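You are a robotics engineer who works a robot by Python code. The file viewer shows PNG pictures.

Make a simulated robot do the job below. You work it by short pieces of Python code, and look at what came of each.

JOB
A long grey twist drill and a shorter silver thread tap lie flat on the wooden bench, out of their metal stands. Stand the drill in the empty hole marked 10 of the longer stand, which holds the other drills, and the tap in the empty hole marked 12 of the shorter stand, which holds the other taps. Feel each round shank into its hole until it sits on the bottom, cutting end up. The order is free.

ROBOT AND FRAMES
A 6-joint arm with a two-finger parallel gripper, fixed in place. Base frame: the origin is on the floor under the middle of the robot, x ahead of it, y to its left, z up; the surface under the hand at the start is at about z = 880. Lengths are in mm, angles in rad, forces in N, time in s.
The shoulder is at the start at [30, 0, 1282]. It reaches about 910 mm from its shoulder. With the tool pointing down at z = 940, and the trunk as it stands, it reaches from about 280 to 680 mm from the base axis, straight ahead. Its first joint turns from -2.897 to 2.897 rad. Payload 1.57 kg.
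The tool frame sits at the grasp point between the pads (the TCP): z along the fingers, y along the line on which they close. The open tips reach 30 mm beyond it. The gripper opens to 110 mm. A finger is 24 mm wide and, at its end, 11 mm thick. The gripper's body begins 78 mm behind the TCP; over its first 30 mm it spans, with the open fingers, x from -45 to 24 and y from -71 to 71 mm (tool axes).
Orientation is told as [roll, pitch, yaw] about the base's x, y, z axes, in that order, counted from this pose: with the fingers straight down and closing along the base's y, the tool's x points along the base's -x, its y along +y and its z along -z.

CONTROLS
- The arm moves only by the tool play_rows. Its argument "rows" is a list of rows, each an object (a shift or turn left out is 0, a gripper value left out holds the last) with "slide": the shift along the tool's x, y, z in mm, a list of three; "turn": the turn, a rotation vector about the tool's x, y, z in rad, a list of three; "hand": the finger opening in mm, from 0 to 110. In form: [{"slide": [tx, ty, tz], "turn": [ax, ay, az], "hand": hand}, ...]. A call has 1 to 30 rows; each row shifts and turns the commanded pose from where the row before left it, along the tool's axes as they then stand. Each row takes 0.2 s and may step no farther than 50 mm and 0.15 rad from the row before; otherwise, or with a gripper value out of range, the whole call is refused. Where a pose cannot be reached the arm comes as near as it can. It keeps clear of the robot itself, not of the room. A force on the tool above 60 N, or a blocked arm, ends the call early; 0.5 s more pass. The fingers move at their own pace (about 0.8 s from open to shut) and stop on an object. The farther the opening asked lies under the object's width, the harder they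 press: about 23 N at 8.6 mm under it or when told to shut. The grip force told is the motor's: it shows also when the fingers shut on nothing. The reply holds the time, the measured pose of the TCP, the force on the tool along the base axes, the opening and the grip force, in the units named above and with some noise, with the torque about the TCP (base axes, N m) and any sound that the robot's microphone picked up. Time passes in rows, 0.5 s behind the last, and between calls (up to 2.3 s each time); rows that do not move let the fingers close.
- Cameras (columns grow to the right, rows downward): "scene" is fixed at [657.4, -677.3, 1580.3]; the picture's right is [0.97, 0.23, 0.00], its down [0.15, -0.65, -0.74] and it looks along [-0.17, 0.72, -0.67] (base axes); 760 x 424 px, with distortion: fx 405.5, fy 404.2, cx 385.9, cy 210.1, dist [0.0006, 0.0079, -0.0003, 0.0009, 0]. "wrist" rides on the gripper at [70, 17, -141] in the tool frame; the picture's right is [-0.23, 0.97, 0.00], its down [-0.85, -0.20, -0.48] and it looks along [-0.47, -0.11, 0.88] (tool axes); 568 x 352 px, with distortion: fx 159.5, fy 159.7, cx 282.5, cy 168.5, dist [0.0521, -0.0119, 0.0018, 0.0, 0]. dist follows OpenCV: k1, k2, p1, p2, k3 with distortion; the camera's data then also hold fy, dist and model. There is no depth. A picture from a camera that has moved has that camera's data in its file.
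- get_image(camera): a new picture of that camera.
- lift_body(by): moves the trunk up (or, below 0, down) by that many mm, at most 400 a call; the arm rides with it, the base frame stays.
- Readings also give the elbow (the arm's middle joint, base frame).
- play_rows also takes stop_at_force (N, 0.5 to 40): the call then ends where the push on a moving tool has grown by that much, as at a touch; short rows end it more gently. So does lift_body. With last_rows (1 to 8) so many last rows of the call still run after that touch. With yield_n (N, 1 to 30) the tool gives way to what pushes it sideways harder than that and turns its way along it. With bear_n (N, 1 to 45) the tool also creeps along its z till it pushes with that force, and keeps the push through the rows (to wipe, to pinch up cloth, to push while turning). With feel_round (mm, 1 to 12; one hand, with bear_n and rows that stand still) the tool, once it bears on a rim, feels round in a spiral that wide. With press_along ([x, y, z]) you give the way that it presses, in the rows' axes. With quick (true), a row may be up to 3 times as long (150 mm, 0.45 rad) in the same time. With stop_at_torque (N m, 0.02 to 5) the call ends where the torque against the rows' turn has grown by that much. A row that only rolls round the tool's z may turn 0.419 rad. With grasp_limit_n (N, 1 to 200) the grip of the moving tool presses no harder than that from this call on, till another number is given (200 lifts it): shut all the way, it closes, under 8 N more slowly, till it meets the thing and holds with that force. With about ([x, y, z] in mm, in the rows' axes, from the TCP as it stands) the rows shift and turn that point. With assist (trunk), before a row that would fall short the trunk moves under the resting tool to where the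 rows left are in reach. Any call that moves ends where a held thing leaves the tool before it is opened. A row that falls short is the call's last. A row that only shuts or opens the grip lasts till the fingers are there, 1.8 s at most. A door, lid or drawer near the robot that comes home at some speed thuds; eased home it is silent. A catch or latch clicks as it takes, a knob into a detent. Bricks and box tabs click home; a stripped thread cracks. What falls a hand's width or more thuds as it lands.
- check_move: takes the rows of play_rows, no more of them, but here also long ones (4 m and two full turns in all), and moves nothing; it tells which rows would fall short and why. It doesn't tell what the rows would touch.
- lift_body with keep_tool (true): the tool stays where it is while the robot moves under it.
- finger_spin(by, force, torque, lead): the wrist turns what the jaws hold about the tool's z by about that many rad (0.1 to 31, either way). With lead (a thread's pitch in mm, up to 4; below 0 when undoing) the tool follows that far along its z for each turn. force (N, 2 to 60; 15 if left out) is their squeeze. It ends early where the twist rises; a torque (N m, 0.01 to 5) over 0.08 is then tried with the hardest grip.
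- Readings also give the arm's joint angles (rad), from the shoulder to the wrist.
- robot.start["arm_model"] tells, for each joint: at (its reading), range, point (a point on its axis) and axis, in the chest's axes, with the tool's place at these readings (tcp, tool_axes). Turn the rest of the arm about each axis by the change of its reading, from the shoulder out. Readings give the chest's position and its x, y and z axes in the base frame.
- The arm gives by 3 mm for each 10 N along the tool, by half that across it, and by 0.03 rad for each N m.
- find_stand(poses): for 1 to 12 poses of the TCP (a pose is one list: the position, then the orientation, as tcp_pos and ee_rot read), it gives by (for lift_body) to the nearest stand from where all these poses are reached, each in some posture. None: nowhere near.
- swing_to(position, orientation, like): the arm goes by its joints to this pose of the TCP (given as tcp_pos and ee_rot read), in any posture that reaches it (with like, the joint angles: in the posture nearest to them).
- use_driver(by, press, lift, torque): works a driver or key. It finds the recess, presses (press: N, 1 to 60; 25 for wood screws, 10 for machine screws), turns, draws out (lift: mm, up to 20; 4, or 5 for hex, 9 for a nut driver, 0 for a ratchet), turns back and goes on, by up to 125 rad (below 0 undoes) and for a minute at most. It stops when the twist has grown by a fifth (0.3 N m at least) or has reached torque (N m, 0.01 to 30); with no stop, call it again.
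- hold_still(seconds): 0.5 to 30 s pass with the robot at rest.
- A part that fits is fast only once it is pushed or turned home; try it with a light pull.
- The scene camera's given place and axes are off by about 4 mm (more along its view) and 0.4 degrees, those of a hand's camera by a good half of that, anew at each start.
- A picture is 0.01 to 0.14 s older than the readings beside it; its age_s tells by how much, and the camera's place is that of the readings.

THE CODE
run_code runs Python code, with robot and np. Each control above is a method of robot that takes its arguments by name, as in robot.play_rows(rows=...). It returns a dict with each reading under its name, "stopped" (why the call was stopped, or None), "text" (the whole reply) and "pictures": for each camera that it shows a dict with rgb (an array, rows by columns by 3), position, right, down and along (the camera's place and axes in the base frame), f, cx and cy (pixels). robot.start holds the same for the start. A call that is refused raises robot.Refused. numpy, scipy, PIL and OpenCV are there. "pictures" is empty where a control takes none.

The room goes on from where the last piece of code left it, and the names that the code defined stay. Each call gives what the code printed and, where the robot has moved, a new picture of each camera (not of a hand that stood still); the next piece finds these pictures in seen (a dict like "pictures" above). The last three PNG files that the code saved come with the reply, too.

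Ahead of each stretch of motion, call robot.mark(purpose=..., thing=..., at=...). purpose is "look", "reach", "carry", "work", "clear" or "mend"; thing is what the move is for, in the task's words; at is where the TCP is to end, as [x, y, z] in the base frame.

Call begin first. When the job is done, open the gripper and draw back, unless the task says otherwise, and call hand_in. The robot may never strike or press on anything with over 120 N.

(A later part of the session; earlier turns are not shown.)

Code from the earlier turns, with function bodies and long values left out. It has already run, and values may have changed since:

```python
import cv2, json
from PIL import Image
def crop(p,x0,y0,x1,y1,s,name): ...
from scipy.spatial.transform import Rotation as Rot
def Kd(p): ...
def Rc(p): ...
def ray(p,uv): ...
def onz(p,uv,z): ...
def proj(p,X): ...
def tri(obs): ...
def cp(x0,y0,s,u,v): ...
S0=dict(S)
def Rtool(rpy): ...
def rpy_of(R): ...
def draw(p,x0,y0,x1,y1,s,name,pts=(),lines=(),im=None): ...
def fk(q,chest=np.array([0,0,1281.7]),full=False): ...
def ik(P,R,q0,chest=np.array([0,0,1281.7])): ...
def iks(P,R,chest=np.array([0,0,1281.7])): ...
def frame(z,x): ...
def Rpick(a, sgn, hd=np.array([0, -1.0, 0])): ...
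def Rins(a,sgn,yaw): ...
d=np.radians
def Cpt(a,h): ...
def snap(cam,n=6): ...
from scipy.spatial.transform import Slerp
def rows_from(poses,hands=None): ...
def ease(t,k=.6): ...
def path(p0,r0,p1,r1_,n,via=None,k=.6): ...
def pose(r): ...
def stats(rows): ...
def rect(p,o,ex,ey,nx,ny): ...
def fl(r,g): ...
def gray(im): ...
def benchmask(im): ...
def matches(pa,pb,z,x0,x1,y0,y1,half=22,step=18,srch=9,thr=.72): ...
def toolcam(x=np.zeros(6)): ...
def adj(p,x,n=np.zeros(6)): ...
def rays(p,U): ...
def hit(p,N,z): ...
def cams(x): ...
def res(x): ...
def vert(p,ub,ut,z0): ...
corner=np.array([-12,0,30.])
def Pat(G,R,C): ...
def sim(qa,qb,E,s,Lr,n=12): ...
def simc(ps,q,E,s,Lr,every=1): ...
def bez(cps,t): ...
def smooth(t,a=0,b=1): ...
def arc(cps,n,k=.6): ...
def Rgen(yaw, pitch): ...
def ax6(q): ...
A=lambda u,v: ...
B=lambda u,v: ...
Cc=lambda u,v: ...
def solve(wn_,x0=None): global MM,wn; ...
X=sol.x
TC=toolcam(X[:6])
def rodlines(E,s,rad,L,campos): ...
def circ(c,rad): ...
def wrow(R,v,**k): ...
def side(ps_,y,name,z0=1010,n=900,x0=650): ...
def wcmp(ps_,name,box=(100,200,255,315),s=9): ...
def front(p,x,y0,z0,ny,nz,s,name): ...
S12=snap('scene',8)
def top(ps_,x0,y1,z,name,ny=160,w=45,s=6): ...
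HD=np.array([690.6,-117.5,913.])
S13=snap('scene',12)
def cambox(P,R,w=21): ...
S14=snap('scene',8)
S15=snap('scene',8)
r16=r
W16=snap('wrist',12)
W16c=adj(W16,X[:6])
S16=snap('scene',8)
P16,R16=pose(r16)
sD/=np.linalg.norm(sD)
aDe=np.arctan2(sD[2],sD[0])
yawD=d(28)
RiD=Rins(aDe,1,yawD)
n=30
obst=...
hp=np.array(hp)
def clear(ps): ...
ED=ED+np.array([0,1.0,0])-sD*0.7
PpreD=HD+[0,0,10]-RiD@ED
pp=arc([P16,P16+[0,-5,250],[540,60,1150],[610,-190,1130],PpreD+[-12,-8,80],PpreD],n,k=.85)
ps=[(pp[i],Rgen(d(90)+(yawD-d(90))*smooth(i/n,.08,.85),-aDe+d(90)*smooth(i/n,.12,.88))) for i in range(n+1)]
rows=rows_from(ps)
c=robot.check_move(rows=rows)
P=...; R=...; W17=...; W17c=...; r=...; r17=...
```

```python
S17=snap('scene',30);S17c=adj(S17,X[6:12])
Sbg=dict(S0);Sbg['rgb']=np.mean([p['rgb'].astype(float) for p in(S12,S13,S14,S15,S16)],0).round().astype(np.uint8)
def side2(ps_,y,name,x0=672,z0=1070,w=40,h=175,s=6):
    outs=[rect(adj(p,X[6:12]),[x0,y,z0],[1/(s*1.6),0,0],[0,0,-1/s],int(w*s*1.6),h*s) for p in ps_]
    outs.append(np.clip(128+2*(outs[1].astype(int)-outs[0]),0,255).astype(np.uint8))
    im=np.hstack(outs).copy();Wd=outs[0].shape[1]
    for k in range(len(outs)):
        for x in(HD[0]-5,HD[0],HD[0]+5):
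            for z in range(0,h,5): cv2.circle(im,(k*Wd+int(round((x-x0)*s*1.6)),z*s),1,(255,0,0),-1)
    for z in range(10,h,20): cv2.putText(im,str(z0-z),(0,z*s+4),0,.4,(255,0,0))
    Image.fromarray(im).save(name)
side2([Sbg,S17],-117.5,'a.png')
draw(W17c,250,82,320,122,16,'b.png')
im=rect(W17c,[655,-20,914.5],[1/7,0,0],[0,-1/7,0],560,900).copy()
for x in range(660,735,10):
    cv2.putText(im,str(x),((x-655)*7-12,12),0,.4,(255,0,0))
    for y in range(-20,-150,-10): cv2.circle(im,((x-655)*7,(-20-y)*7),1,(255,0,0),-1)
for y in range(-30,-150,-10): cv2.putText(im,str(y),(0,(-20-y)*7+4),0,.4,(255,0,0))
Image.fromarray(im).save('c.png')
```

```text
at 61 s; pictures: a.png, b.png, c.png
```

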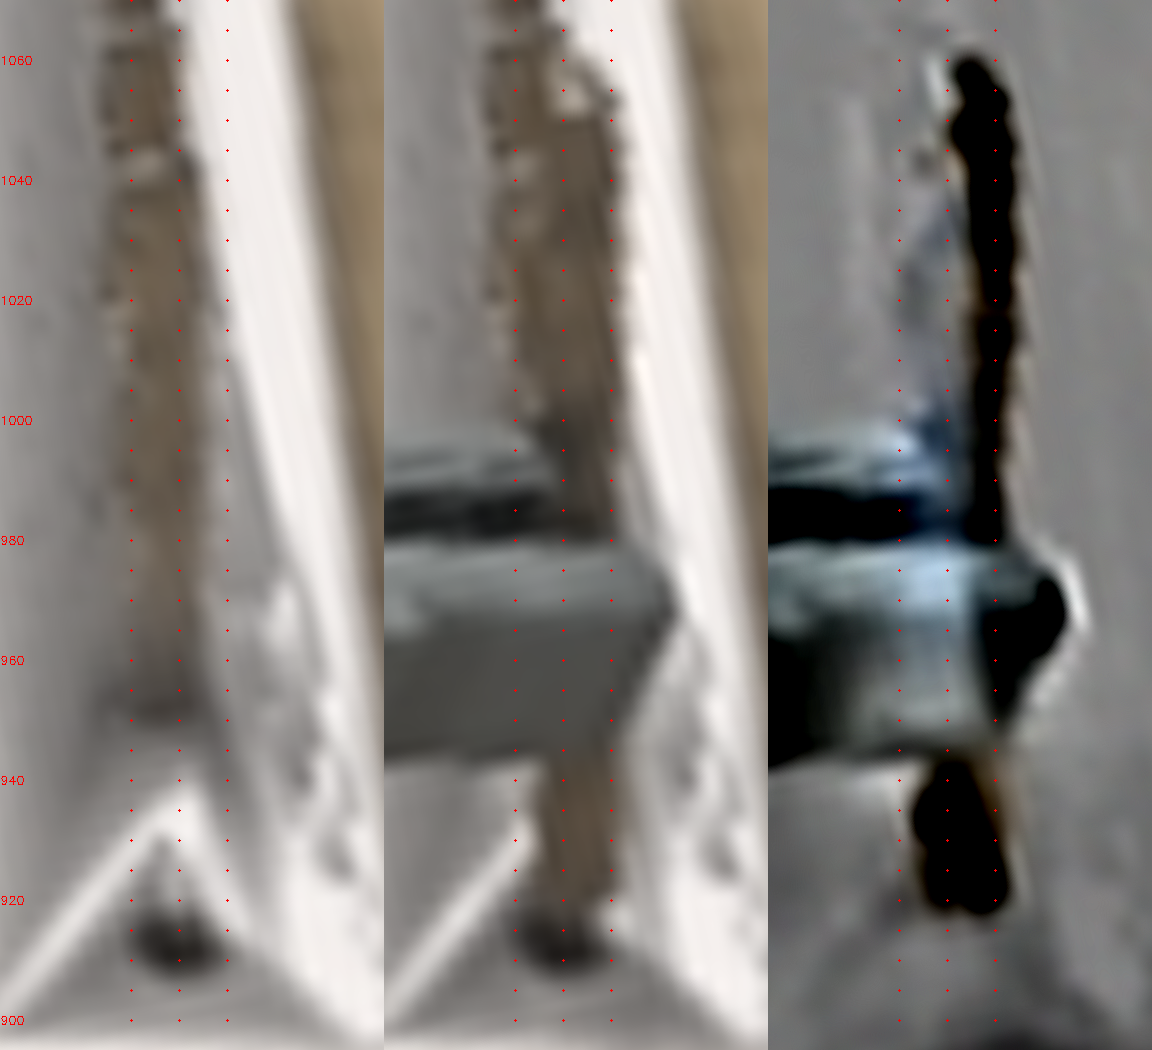

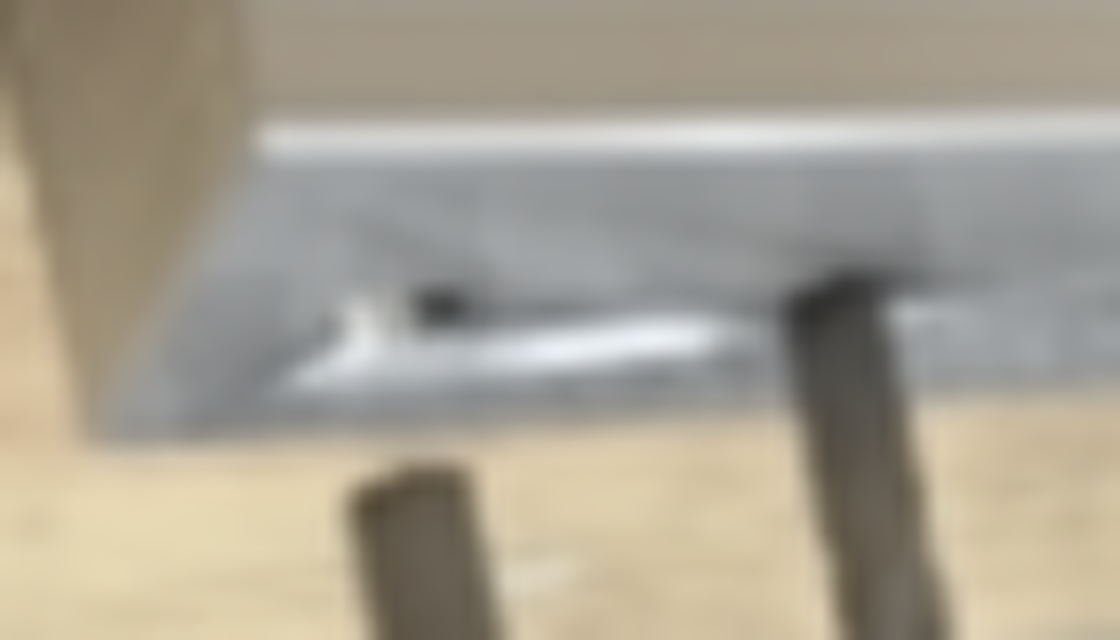

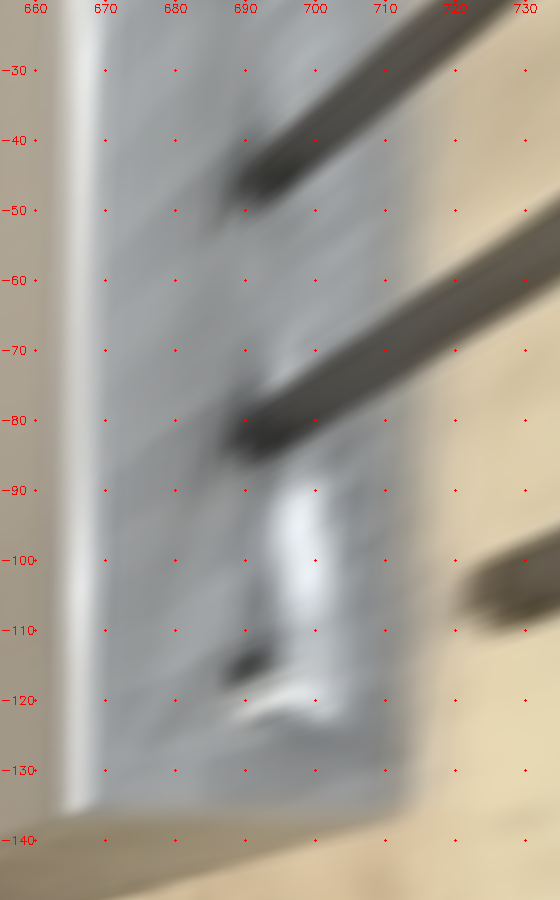

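```python
def edges_mid(p,v,u0,u1):
    g=gray(p['rgb'])[v];uu=np.arange(u0,u1,.05);from scipy.interpolate import CubicSpline as CS
    gi=CS(np.arange(len(g)),g)(uu,1);return uu[gi.argmin()],uu[gi.argmax()]
def azim(p,u,v):
    o,w=ray(p,(u,v));return np.arctan2(w[1],w[0]),w[2]/np.hypot(w[0],w[1])
o=W17c['position'];print(o)
print('rod')
rodaz=[]
for v in range(115,142,3):
    uc=276+(v-113)*.19;a_,b_=edges_mid(W17,v,uc-8,uc+8);az=(azim(W17c,a_,v)[0]+azim(W17c,b_,v)[0])/2;rodaz.append(az)
    print(v,round(a_,2),round(b_,2),'%.4f'%az,'%.4f'%(azim(W17c,b_,v)[0]-azim(W17c,a_,v)[0]))
def drillaz(u0,v0,sl,vs):
    out=[]
    for v in vs:
        uc=u0+(v-v0)*sl;a_,b_=edges_mid(W17,v,uc-6.5,uc+6.5);out.append((azim(W17c,a_,v)[0]+azim(W17c,b_,v)[0])/2)
    return np.array(out)
a9=drillaz(302.5,102,.17,range(104,114));a8=drillaz(326.5,101,.2,range(103,111));print(a9,a8)
for xl in(689.3,690.4):
    y9=o[1]+(xl-o[0])*np.tan(a9.mean());y8=o[1]+(xl-o[0])*np.tan(a8.mean());yh=y9-36
    xr=xl+1.8;yr=o[1]+(xr-o[0])*np.tan(np.mean(rodaz[:3]))
    print(xl,'y9',y9,'y8',y8,'hole',yh,'rod',xr,yr,'shift',-1.8,yh-yr)
Hh=onz(W17c,cp(250,82,16,398,315),914.5);print(Hh,np.arctan2(Hh[1]-o[1],Hh[0]-o[0]))
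```

```text
[ 521.281 -192.248  985.244]
rod
115 271.48 279.58 0.4013 0.0490
118 272.0 280.4 0.4018 0.0509
121 272.62 280.97 0.4018 0.0506
124 273.29 281.49 0.4018 0.0498
127 273.66 281.81 0.4002 0.0495
130 274.58 282.63 0.4019 0.0490
133 275.4 283.25 0.4026 0.0478
136 275.72 283.67 0.4013 0.0485
139 276.49 284.44 0.4023 0.0485
[0.572 0.572 0.573 0.573 0.573 0.573 0.572 0.573 0.573 0.573] [0.706 0.708 0.708 0.707 0.707 0.708 0.708 0.708]
689.3 y9 -83.89739930826158 y8 -48.58540718761421 hole -119.89739930826158 rod 691.0999999999999 -120.12642358360615 shift -1.8 0.22902427534457104
690.4 y9 -83.18804121202363 y8 -47.64486610349812 hole -119.18804121202363 rod 692.1999999999999 -119.65925694812697 shift -1.8 0.471215736103332
[ 691.439 -118.082  914.5  ] 0.411035719596783
at 61 s; pictures: none, as the robot has not moved
```

```python
P,R=pose(r17)
E0=P+R@ED
robot.mark(purpose='work',thing='twist drill into hole 10',at=(P+np.array([-1.8,.9,-40])).tolist())
Pt=E0+np.array([-1.8,.9,-9])-RiD@ED
Rt=Slerp([0,1],Rot.from_matrix([R,RiD]))(.6).as_matrix();Pt=E0+np.array([-1.8,.9,-9])-Rt@ED
ps=path(P,R,Pt,Rt,4)
r=robot.play_rows(rows=rows_from(ps),stop_at_force=3);print(r['text']);r18=r
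P,R=pose(r);print('shank',P+R@ED,'axis',R@sD)
W18=snap('wrist',20);S18=snap('scene',30);W18c=adj(W18,X[:6])
side2([Sbg,S18],-117.5,'a.png')
draw(W18c,250,90,320,130,16,'b.png')
def wrist_off(Wp,v9,vr):
    global W17,W17c
    sv=(W17,W17c);W17=Wp;W17c=adj(Wp,X[:6]);o=W17c['position']
    u9=proj(W17c,[[690.4,-83,z] for z in(918,930)]);u8=proj(W17c,[[690.4,-47.3,z] for z in(918,930)])
    f=lambda u:drillaz(u[0,0],u[0,1],(u[1,0]-u[0,0])/(u[1,1]-u[0,1]),range(int(u[0,1])+2,int(u[1,1])+1))
    a9,a8=f(u9),f(u8);ra=[]
    for v in vr:
        uc=276+(v-113)*.19;a_,b_=edges_mid(W17,v,uc-8,uc+8);ra.append((azim(W17c,a_,v)[0]+azim(W17c,b_,v)[0])/2)
    W17,W17c=sv
    y9=o[1]+(690.4-o[0])*np.tan(np.median(a9));y8=o[1]+(690.4-o[0])*np.tan(np.median(a8))
    azh=np.arctan2(y9-35.5-o[1],690.4-o[0])
    print('a9',a9,'y9,y8',y9,y8,'rod',np.array(ra),'hole az',azh,'lateral shift needed',(azh-np.median(ra))*185)
wrist_off(W17,0,range(116,140,3));wrist_off(W18,0,range(119,140,3))
```

```text
clock: 61.7
tcp_pos: [664.1, -131.7, 976.8]
ee_rot: [0.002, -1.12, 0.485]
force: [-0.5, -0.3, -0.6]
torque: [-0.03, 0.0, -0.02]
finger_gap: 8.8
grasp_force: 23.2
joint angles: [0.487, 0.942, 0.0, 1.632, 1.545, 1.026, -2.798]
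elbow: [292.1, -140.3, 1332.0]
joints allow a turn about the tool's z of: [5.76, -0.175]
trunk travel left (down, up): [-153.0, 437.0]
chest position: [-0.2, 0.3, 1158.9]
chest axes: [[1.0, 0.0, -0.0001], [0.0, 1.0, 0.0], [0.0001, 0.0, 1.0]]
shank [ 688.124 -118.112  914.751] axis [-0.002 -0.    -1.   ]
a9 [0.572 0.572 0.573 0.573 0.573 0.573 0.572 0.573 0.573] y9,y8 -83.19592400724669 -47.60091438643312 rod [0.401 0.402 0.402 0.402 0.403 0.401 0.402 0.403] hole az 0.4102372716440439 lateral shift needed 1.5776878900886775
a9 [0.565 0.565 0.565 0.565 0.565 0.565 0.565 0.565 0.565] y9,y8 -83.36762500069193 -47.70033550761434 rod [0.405 0.405 0.404 0.405 0.404 0.405 0.405] hole az 0.40323949687070015 lateral shift needed -0.2618169411226412
at 62 s; pictures: scene, wrist, a.png, b.png
```

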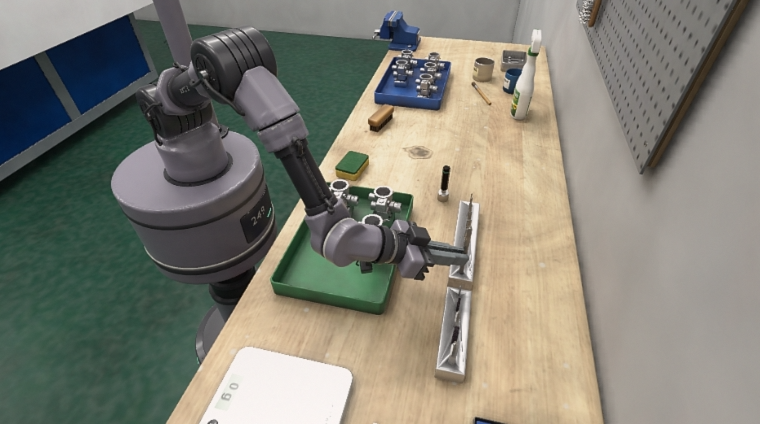

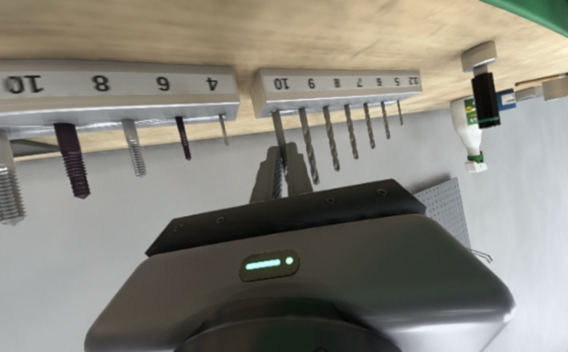

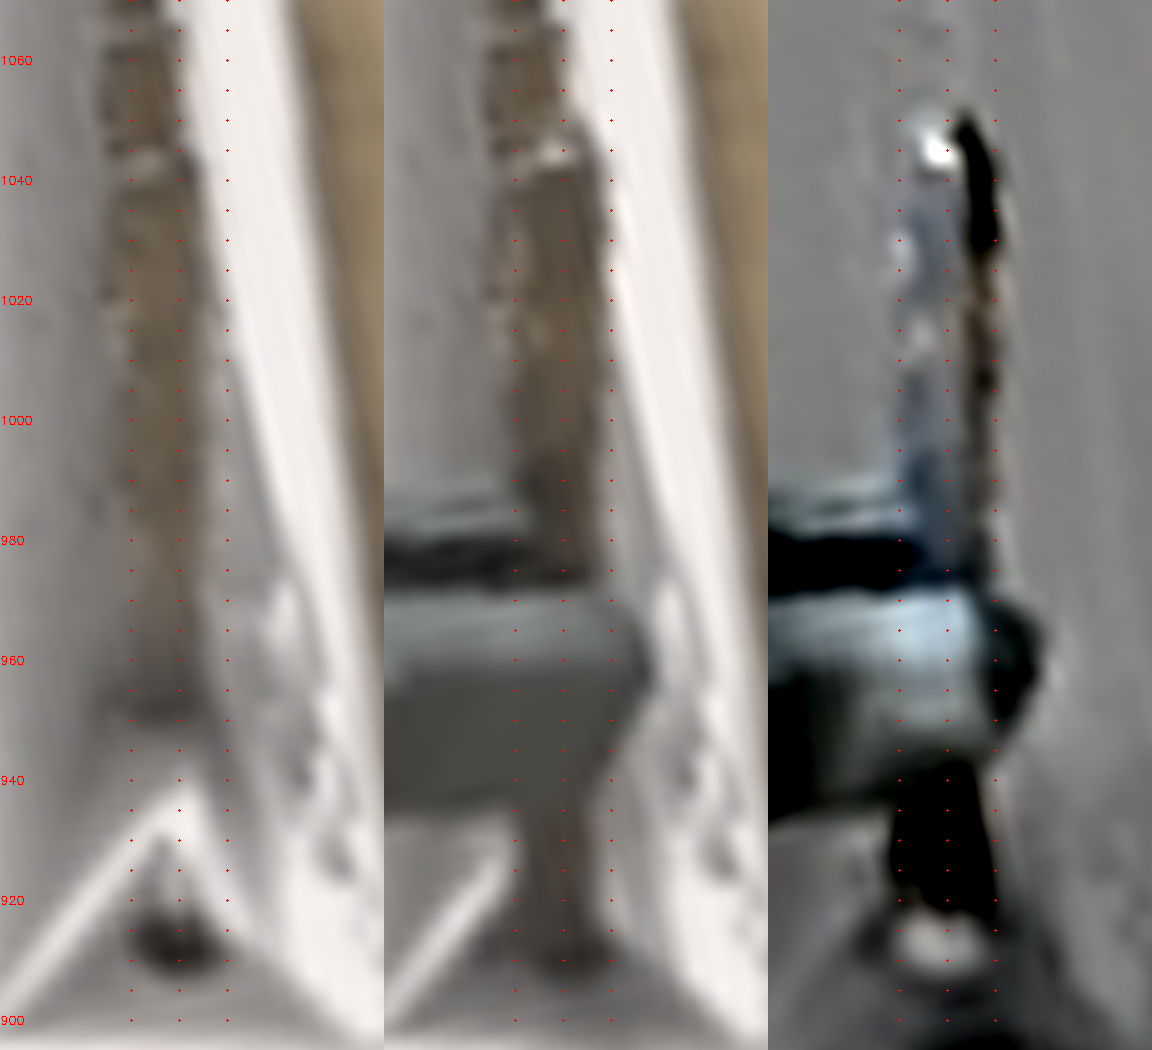

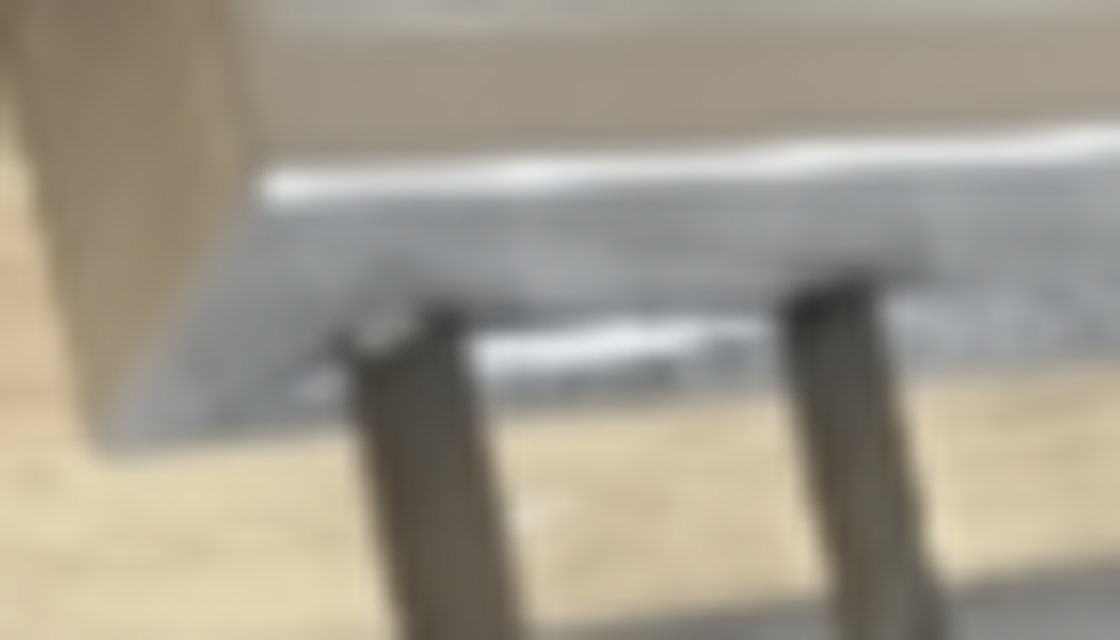

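```python
rows=[wrow(R,[.15,-.08,-.8])]*2+[wrow(R,[0,0,-.9])]*6+[wrow(R,[0,0,-1.5])]*18
r=robot.play_rows(rows=rows,stop_at_force=3);print(r['text']);r19=r
P,R=pose(r);print('shank',P+R@ED,'axis',R@sD)
W19=snap('wrist',20);S19=snap('scene',30);W19c=adj(W19,X[:6])
side2([Sbg,S19],-117.5,'a.png')
wcmp([W18,W19],'b.png')
```

```text
clock: 63.4
tcp_pos: [663.8, -131.0, 975.4]
ee_rot: [0.002, -1.12, 0.485]
force: [-0.3, -0.1, 0.7]
torque: [0.04, 0.0, 0.0]
finger_gap: 8.8
grasp_force: 22.5
joint angles: [0.487, 0.948, 0.0, 1.632, 1.552, 1.028, -2.806]
elbow: [294.9, -139.9, 1329.0]
joints allow a turn about the tool's z of: [5.76, -0.175]
trunk travel left (down, up): [-153.0, 437.0]
chest position: [-0.3, 0.3, 1158.9]
chest axes: [[1.0, 0.0, 0.0], [0.0, 1.0, 0.0], [0.0, 0.0, 1.0]]
stopped in row 6: the force on the tool changed by as much as was asked; the commanded pose now lies on the row's line, as far along as the tool got
shank [ 687.824 -117.412  913.351] axis [-0.002 -0.    -1.   ]
at 63 s; pictures: scene, wrist, a.png, b.png
```

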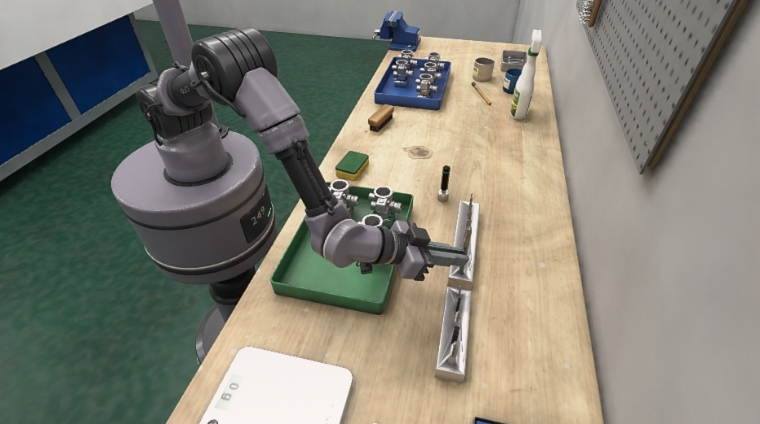

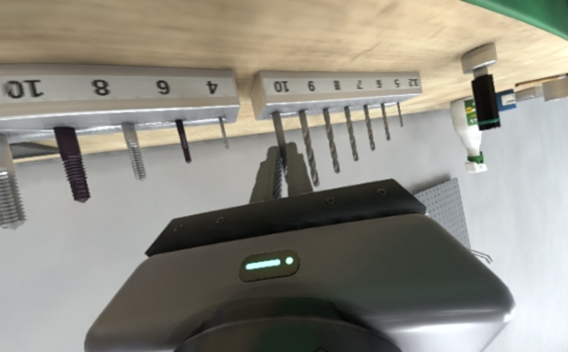

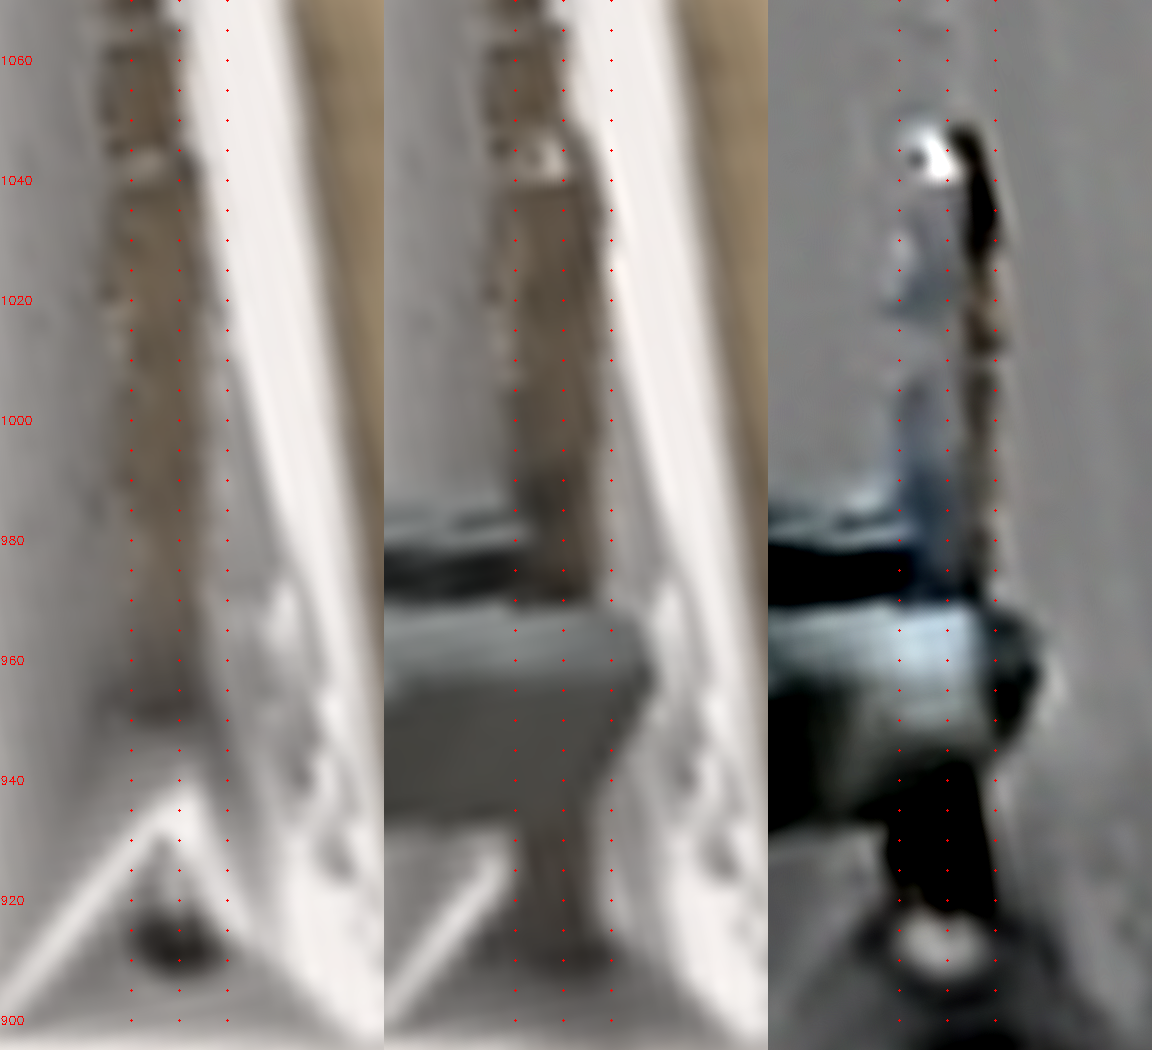

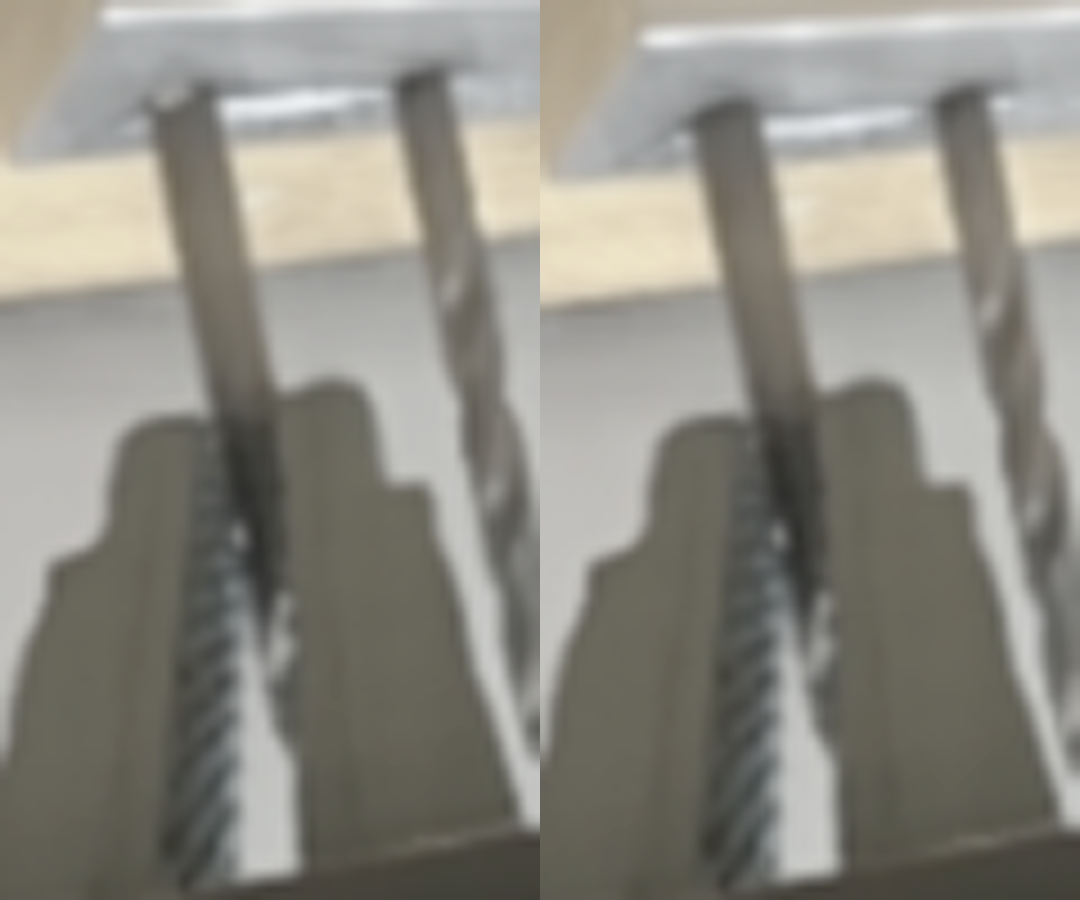

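```python
wrist_off(W19,0,range(119,140,3))
import matplotlib;matplotlib.use('Agg');import matplotlib.pyplot as plt
def prof(p,pts0,dirv,n=400,st=.05):
    im=np.mean([gray(rect(p,np.array(q,float),np.array(dirv)*st,[0,0,0],n,1))[0] for q in pts0],0);return im
fig,ax=plt.subplots(3,1,figsize=(11,11))
Sb=adj(Sbg,X[6:12]);Sn=adj(S19,X[6:12]);xx=680+np.arange(440)*.05
for z in(918,922,926,930): ax[0].plot(xx,prof(Sn,[[680,-117.8,z+k] for k in(-1,0,1)],[1,0,0],440),label='rod z%d'%z)
for z in(918,922,926,930): ax[0].plot(xx,prof(Sb,[[680,-117.8,z+k] for k in(-1,0,1)],[1,0,0],440),':')
for y in(-121,-119,-117): ax[1].plot(xx,prof(Sb,[[680,y,913]],[1,0,0],440),label='hole y%d'%y)
for z in(920,930): ax[1].plot(xx,prof(Sb,[[680,-82,z+k] for k in(-3,0,3)],[1,0,0],440),'--',label='drill9 z%d'%z)
xx2=660+np.arange(1240)*.05
ax[2].plot(xx2,prof(Sb,[[660,y,913] for y in np.arange(-132,-104,1.)],[1,0,0],1240))
for a_ in ax: a_.grid(True,which='both');a_.minorticks_on();a_.legend()
plt.tight_layout();plt.savefig('a.png');plt.close()
for y0,y1 in((-132,-104),(-40,0),(60,110)):
    g=prof(Sb,[[660,y,913] for y in np.arange(y0,y1,1.)],[1,0,0],1240);dg=np.gradient(cv2.GaussianBlur(g[None],(0,0),10)[0])
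    l=xx2[:220][dg[:220].argmax()];r_=xx2[950:][dg[950:].argmin()];print(y0,l,r_,(l+r_)/2)
front(W19c,690.4,20,1030,170,130,6,'b.png')
```

```text
a9 [0.563 0.562 0.563 0.563 0.563 0.562 0.562 0.562 0.563] y9,y8 -82.59589616239793 -46.862981125620706 rod [0.405 0.405 0.405 0.405 0.404 0.405 0.405] hole az 0.40142101776001904 lateral shift needed -0.6447011759888144
Traceback (most recent call last):
  File "code43", line 3, in <module>
    import matplotlib;matplotlib.use('Agg');import matplotlib.pyplot as plt
    ^^^^^^^^^^^^^^^^^
ModuleNotFoundError: No module named 'matplotlib'
at 63 s; pictures: none, as the robot has not moved
```

```python
def prof(p,pts0,dirv,n=400,st=.05):
    return np.mean([gray(rect(p,np.array(q,float),np.array(dirv)*st,[0,0,0],n,1))[0] for q in pts0],0)
def sm(g): return np.gradient(cv2.GaussianBlur(g[None],(0,0),12)[0])
Sb=adj(Sbg,X[6:12]);Sn=adj(S19,X[6:12]);xx=680+np.arange(440)*.05
def lr(g):
    dg=sm(g);l=xx[:220][dg[:220].argmin()];r_=xx[220:][dg[220:].argmax()];return round(l,2),round(r_,2),round((l+r_)/2,2)
for z in(918,921,924,927,930): print('rod',z,lr(prof(Sn,[[680,-117.8,z+k] for k in(-1,0,1)],[1,0,0],440)))
for y in(-121,-119,-117,-115): print('hole',y,lr(prof(Sb,[[680,y,913]],[1,0,0],440)))
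for z in(920,930,945,960): print('drill9',z,lr(prof(Sb,[[680,-82,z+k] for k in(-3,0,3)],[1,0,0],440)))
xx2=660+np.arange(1240)*.05
for y0,y1 in((-132,-104),(-40,0),(60,110)):
    dg=sm(prof(Sb,[[660,y,913] for y in np.arange(y0,y1,1.)],[1,0,0],1240))
    l=xx2[:220][dg[:220].argmax()];r_=xx2[950:][dg[950:].argmin()];print('stand',y0,l,r_,(l+r_)/2)
front(W19c,690.4,20,1030,170,130,6,'b.png')
im=rect(Sb,[675,-100,913],[1/20,0,0],[0,-1/20,0],600,800).copy()
cv2.circle(im,(int((690.5-675)*20),int(17.8*20)),int(5.25*20),(255,0,0),1);Image.fromarray(im).save('a.png')
```

```text
rod 918 (np.float64(681.9), np.float64(694.45), np.float64(688.18))
rod 921 (np.float64(683.9), np.float64(694.2), np.float64(689.05))
rod 924 (np.float64(684.95), np.float64(694.05), np.float64(689.5))
rod 927 (np.float64(685.2), np.float64(693.95), np.float64(689.58))
rod 930 (np.float64(685.35), np.float64(693.8), np.float64(689.58))
hole -121 (np.float64(687.35), np.float64(694.85), np.float64(691.1))
hole -119 (np.float64(686.5), np.float64(695.15), np.float64(690.82))
hole -117 (np.float64(685.75), np.float64(695.0), np.float64(690.38))
hole -115 (np.float64(681.7), np.float64(694.4), np.float64(688.05))
drill9 920 (np.float64(687.4), np.float64(695.7), np.float64(691.55))
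drill9 930 (np.float64(687.65), np.float64(695.1), np.float64(691.38))
drill9 945 (np.float64(681.7), np.float64(695.6), np.float64(688.65))
drill9 960 (np.float64(684.15), np.float64(700.95), np.float64(692.55))
stand -132 666.5 714.55 690.525
stand -40 666.2 714.15 690.175
stand 60 666.05 713.75 689.9
at 63 s; pictures: b.png, a.png
```

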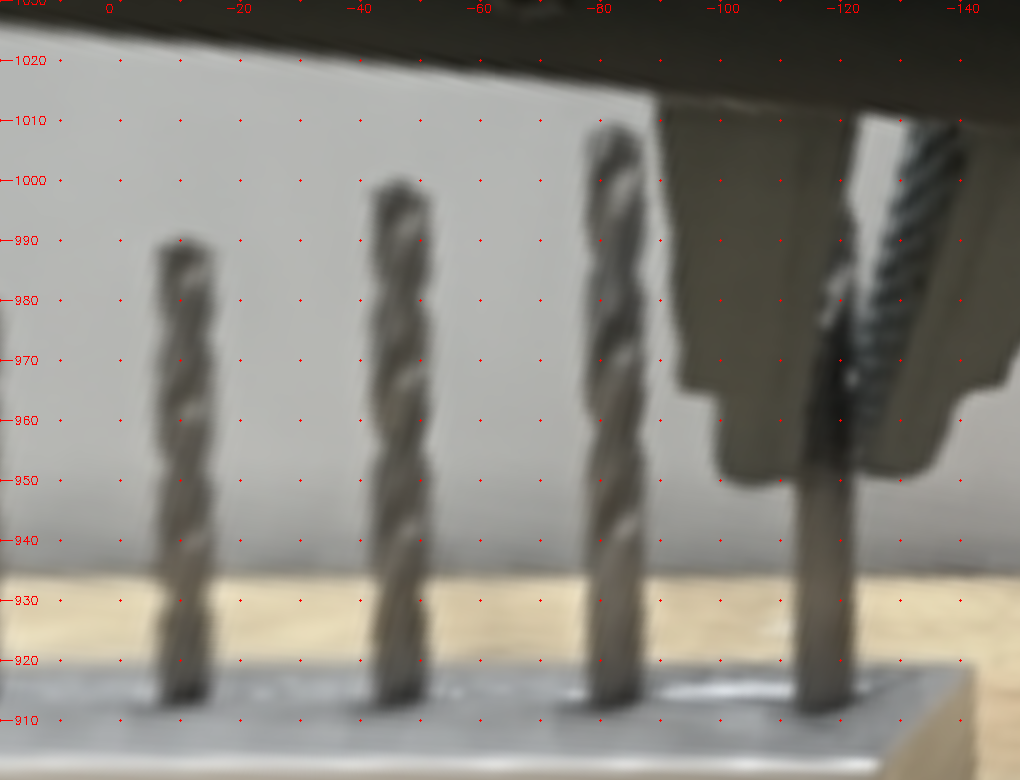

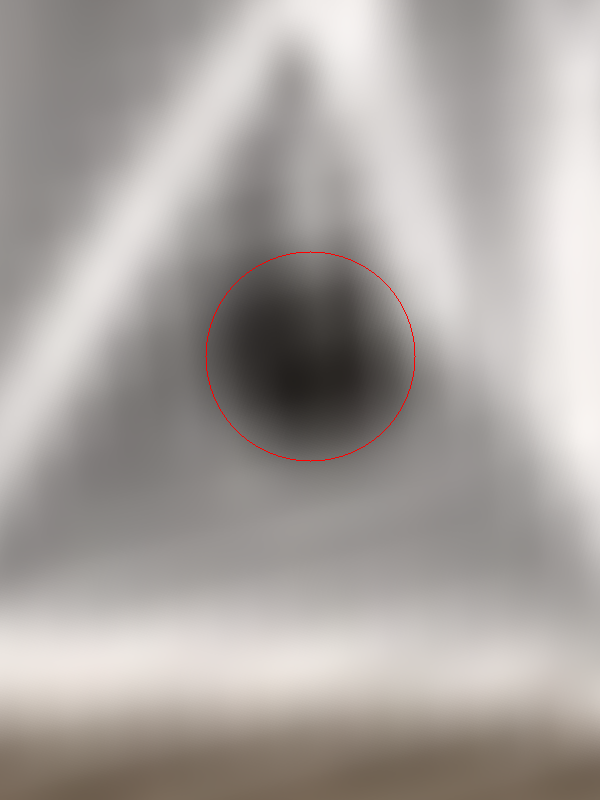

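```python
P,R=pose(r19);dn=(R.T@np.array([0,0,-1.])).tolist()
rows=[wrow(R,[.28,-.19,0])]*4+[{'slide':[0,0,0]}]*3
r=robot.play_rows(rows=rows,bear_n=2.5,press_along=dn);print(r['text']);r20=r
P,R=pose(r);print('shank',P+R@ED,'axis',R@sD)
W20=snap('wrist',20);S20=snap('scene',30);W20c=adj(W20,X[:6])
side2([Sbg,S20],-117.5,'a.png')
wcmp([W19,W20],'b.png')
Sn=adj(S20,X[6:12])
for z in(921,924,927,930): print('rod',z,lr(prof(Sn,[[680,-117.8,z+k] for k in(-1,0,1)],[1,0,0],440)))
wrist_off(W20,0,range(125,140,3))
```

```text
clock: 65.2
tcp_pos: [665.4, -132.2, 975.2]
ee_rot: [0.0, -1.123, 0.489]
force: [-0.2, -0.3, 2.4]
mean force: [0.0, 0.68, 1.9]
torque: [0.03, -0.09, 0.02]
finger_gap: 8.8
grasp_force: 22.7
joint angles: [0.489, 0.953, 0.0, 1.625, 1.55, 1.03, -2.806]
elbow: [296.5, -142.5, 1328.7]
joints allow a turn about the tool's z of: [5.76, -0.175]
trunk travel left (down, up): [-153.0, 437.0]
chest position: [-0.6, 0.4, 1158.9]
chest axes: [[1.0, 0.0, 0.0003], [0.0, 1.0, -0.0001], [-0.0003, 0.0001, 1.0]]
shank [ 689.583 -118.52   913.233] axis [ 0.001  0.001 -1.   ]
rod 921 (np.float64(683.75), np.float64(695.1), np.float64(689.42))
rod 924 (np.float64(685.85), np.float64(694.9), np.float64(690.38))
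rod 927 (np.float64(686.25), np.float64(694.85), np.float64(690.55))
rod 930 (np.float64(686.2), np.float64(695.1), np.float64(690.65))
a9 [0.569 0.57  0.571 0.57  0.57  0.569 0.569 0.571 0.571] y9,y8 -83.71932337730334 -47.97782826627002 rod [0.404 0.404 0.403 0.404 0.404] hole az 0.40828802415430593 lateral shift needed 0.7673934991524753
at 65 s; pictures: scene, wrist, a.png, b.png
```

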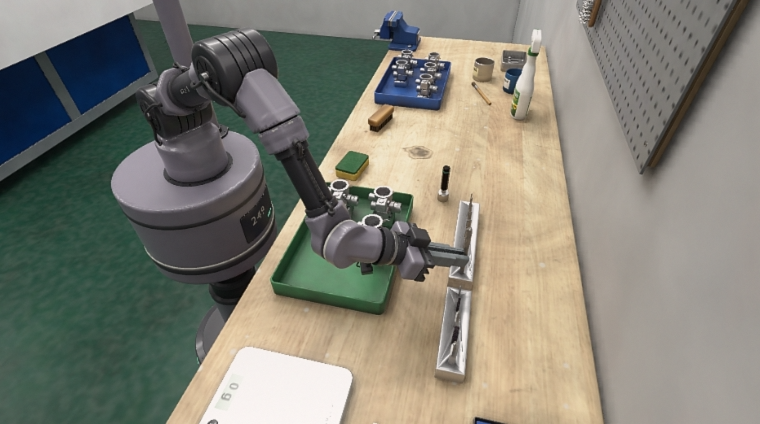

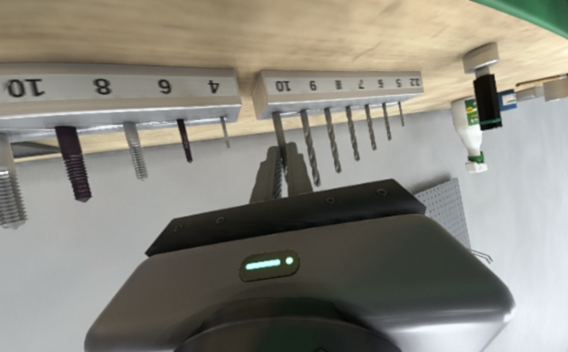

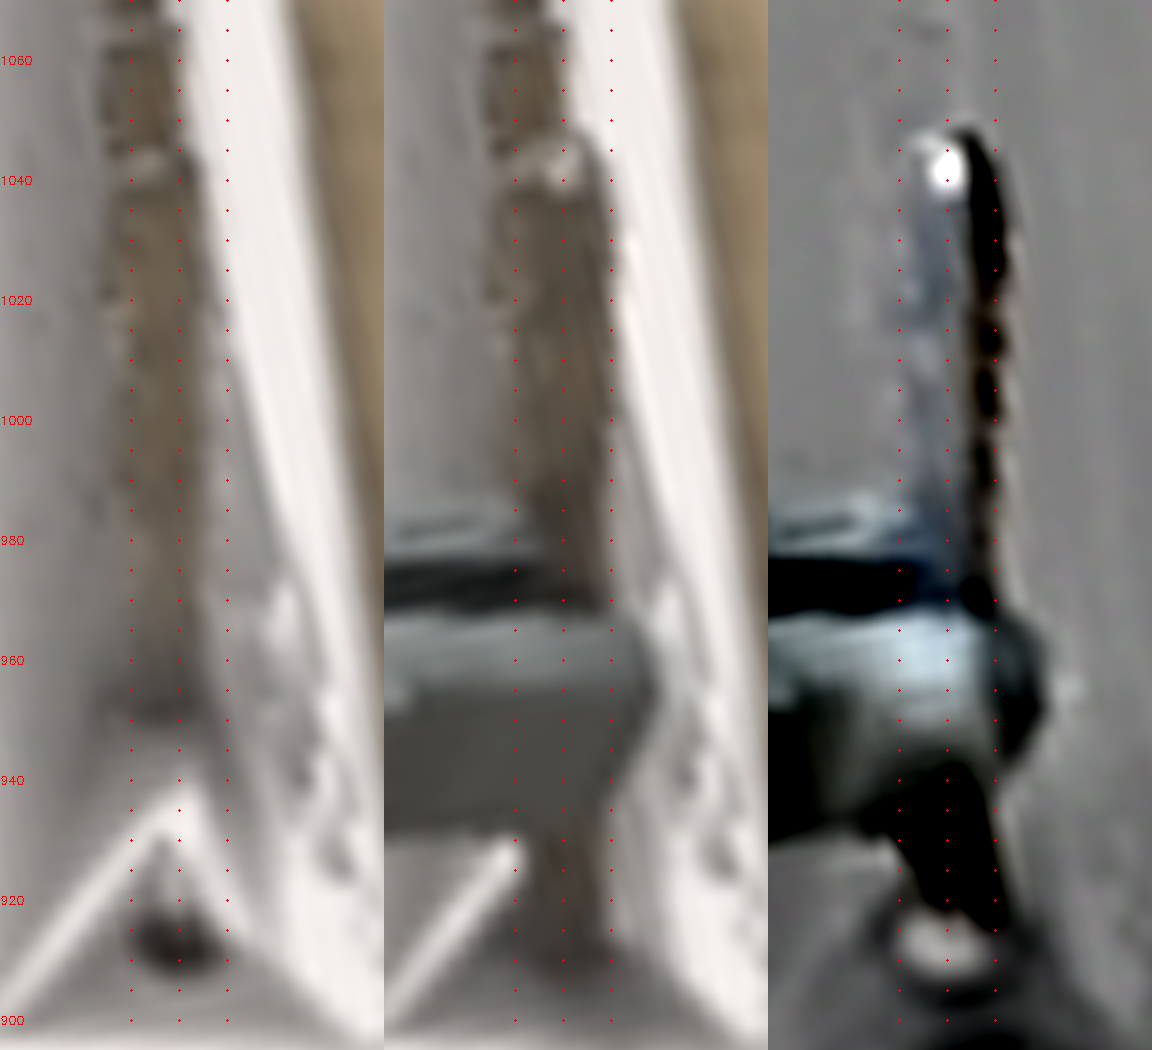

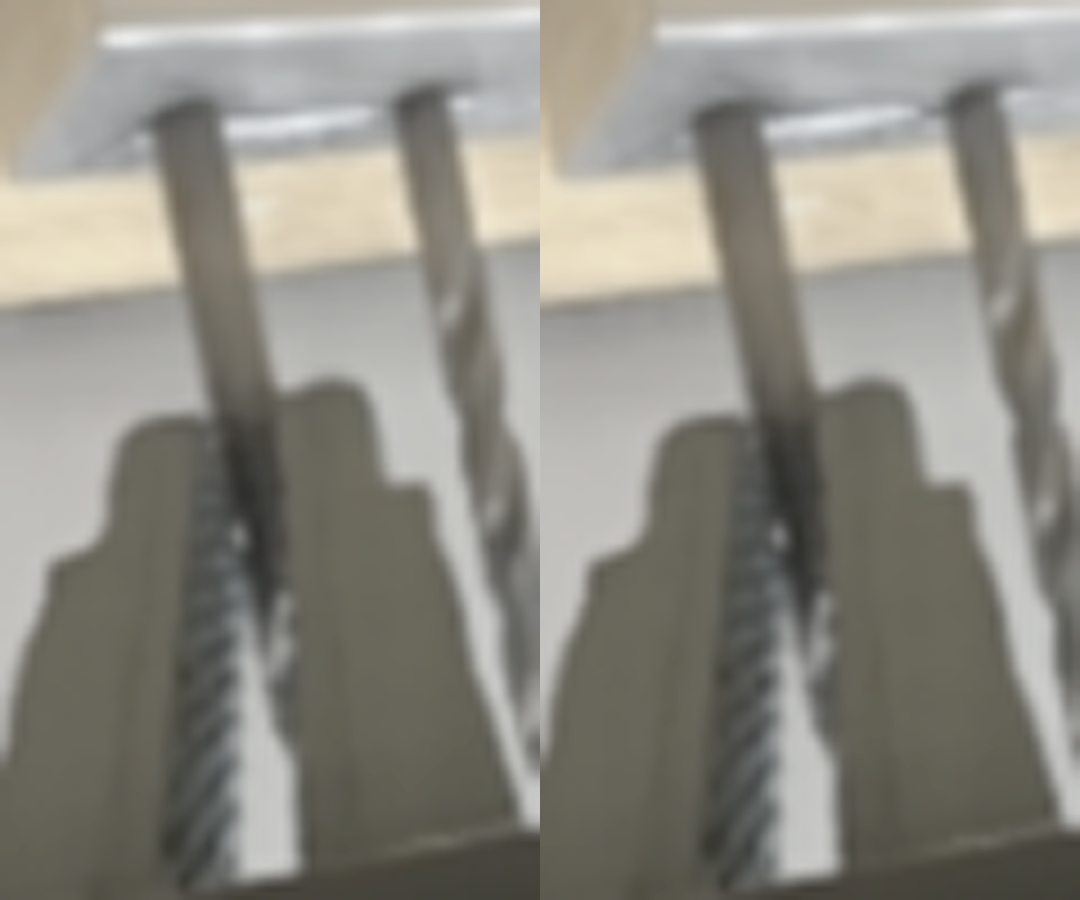

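```python
P,R=pose(r20);dn=(R.T@np.array([0,0,-1.])).tolist()
pts_=[(0,0),(0,.2),(0,.4),(0,.55),(0,.55)]+[(.4*np.cos(t),.55+.4*np.sin(t)) for t in np.linspace(0,2*np.pi,8)[:-1]]+[(0,.55)]
rows=[wrow(R,[b_[0]-a_[0],b_[1]-a_[1],0]) for a_,b_ in zip(pts_[:-1],pts_[1:])]
r=robot.play_rows(rows=rows,bear_n=2.5,press_along=dn);print(r['text']);r21=r
P,R=pose(r);print('shank',P+R@ED,'axis',R@sD)
W21=snap('wrist',20);S21=snap('scene',30);W21c=adj(W21,X[:6])
side2([Sbg,S21],-117.5,'a.png')
wcmp([W20,W21],'b.png')
Sn=adj(S21,X[6:12])
for z in(921,924,927,930): print('rod',z,lr(prof(Sn,[[680,-117.8,z+k] for k in(-1,0,1)],[1,0,0],440)))
wrist_off(W21,0,range(131,141,3))
```

```text
clock: 68.0
tcp_pos: [666.0, -130.9, 971.3]
ee_rot: [0.006, -1.119, 0.485]
force: [-1.0, 0.3, -0.7]
torque: [-0.01, 0.0, 0.0]
finger_gap: 8.8
grasp_force: 23.2
joint angles: [0.487, 0.962, 0.0, 1.623, 1.553, 1.028, -2.81]
elbow: [295.0, -140.7, 1327.9]
joints allow a turn about the tool's z of: [5.76, -0.175]
trunk travel left (down, up): [-153.0, 437.0]
chest position: [-0.3, 0.3, 1158.9]
chest axes: [[1.0, 0.0, 0.0], [0.0, 1.0, 0.0], [0.0, 0.0, 1.0]]
shank [ 689.869 -117.159  909.225] axis [-0.004  0.001 -1.   ]
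rod 921 (np.float64(683.6), np.float64(695.05), np.float64(689.32))
rod 924 (np.float64(685.5), np.float64(694.9), np.float64(690.2))
rod 927 (np.float64(686.3), np.float64(695.15), np.float64(690.72))
rod 930 (np.float64(690.95), np.float64(695.55), np.float64(693.25))
a9 [0.566 0.567 0.567 0.567 0.566 0.566 0.568 0.567 0.567] y9,y8 -82.00494903266399 -46.16214756219216 rod [0.403 0.404 0.404 0.403] hole az 0.40474170109729224 lateral shift needed 0.25471938191924837
at 68 s; pictures: scene, wrist, a.png, b.png
```

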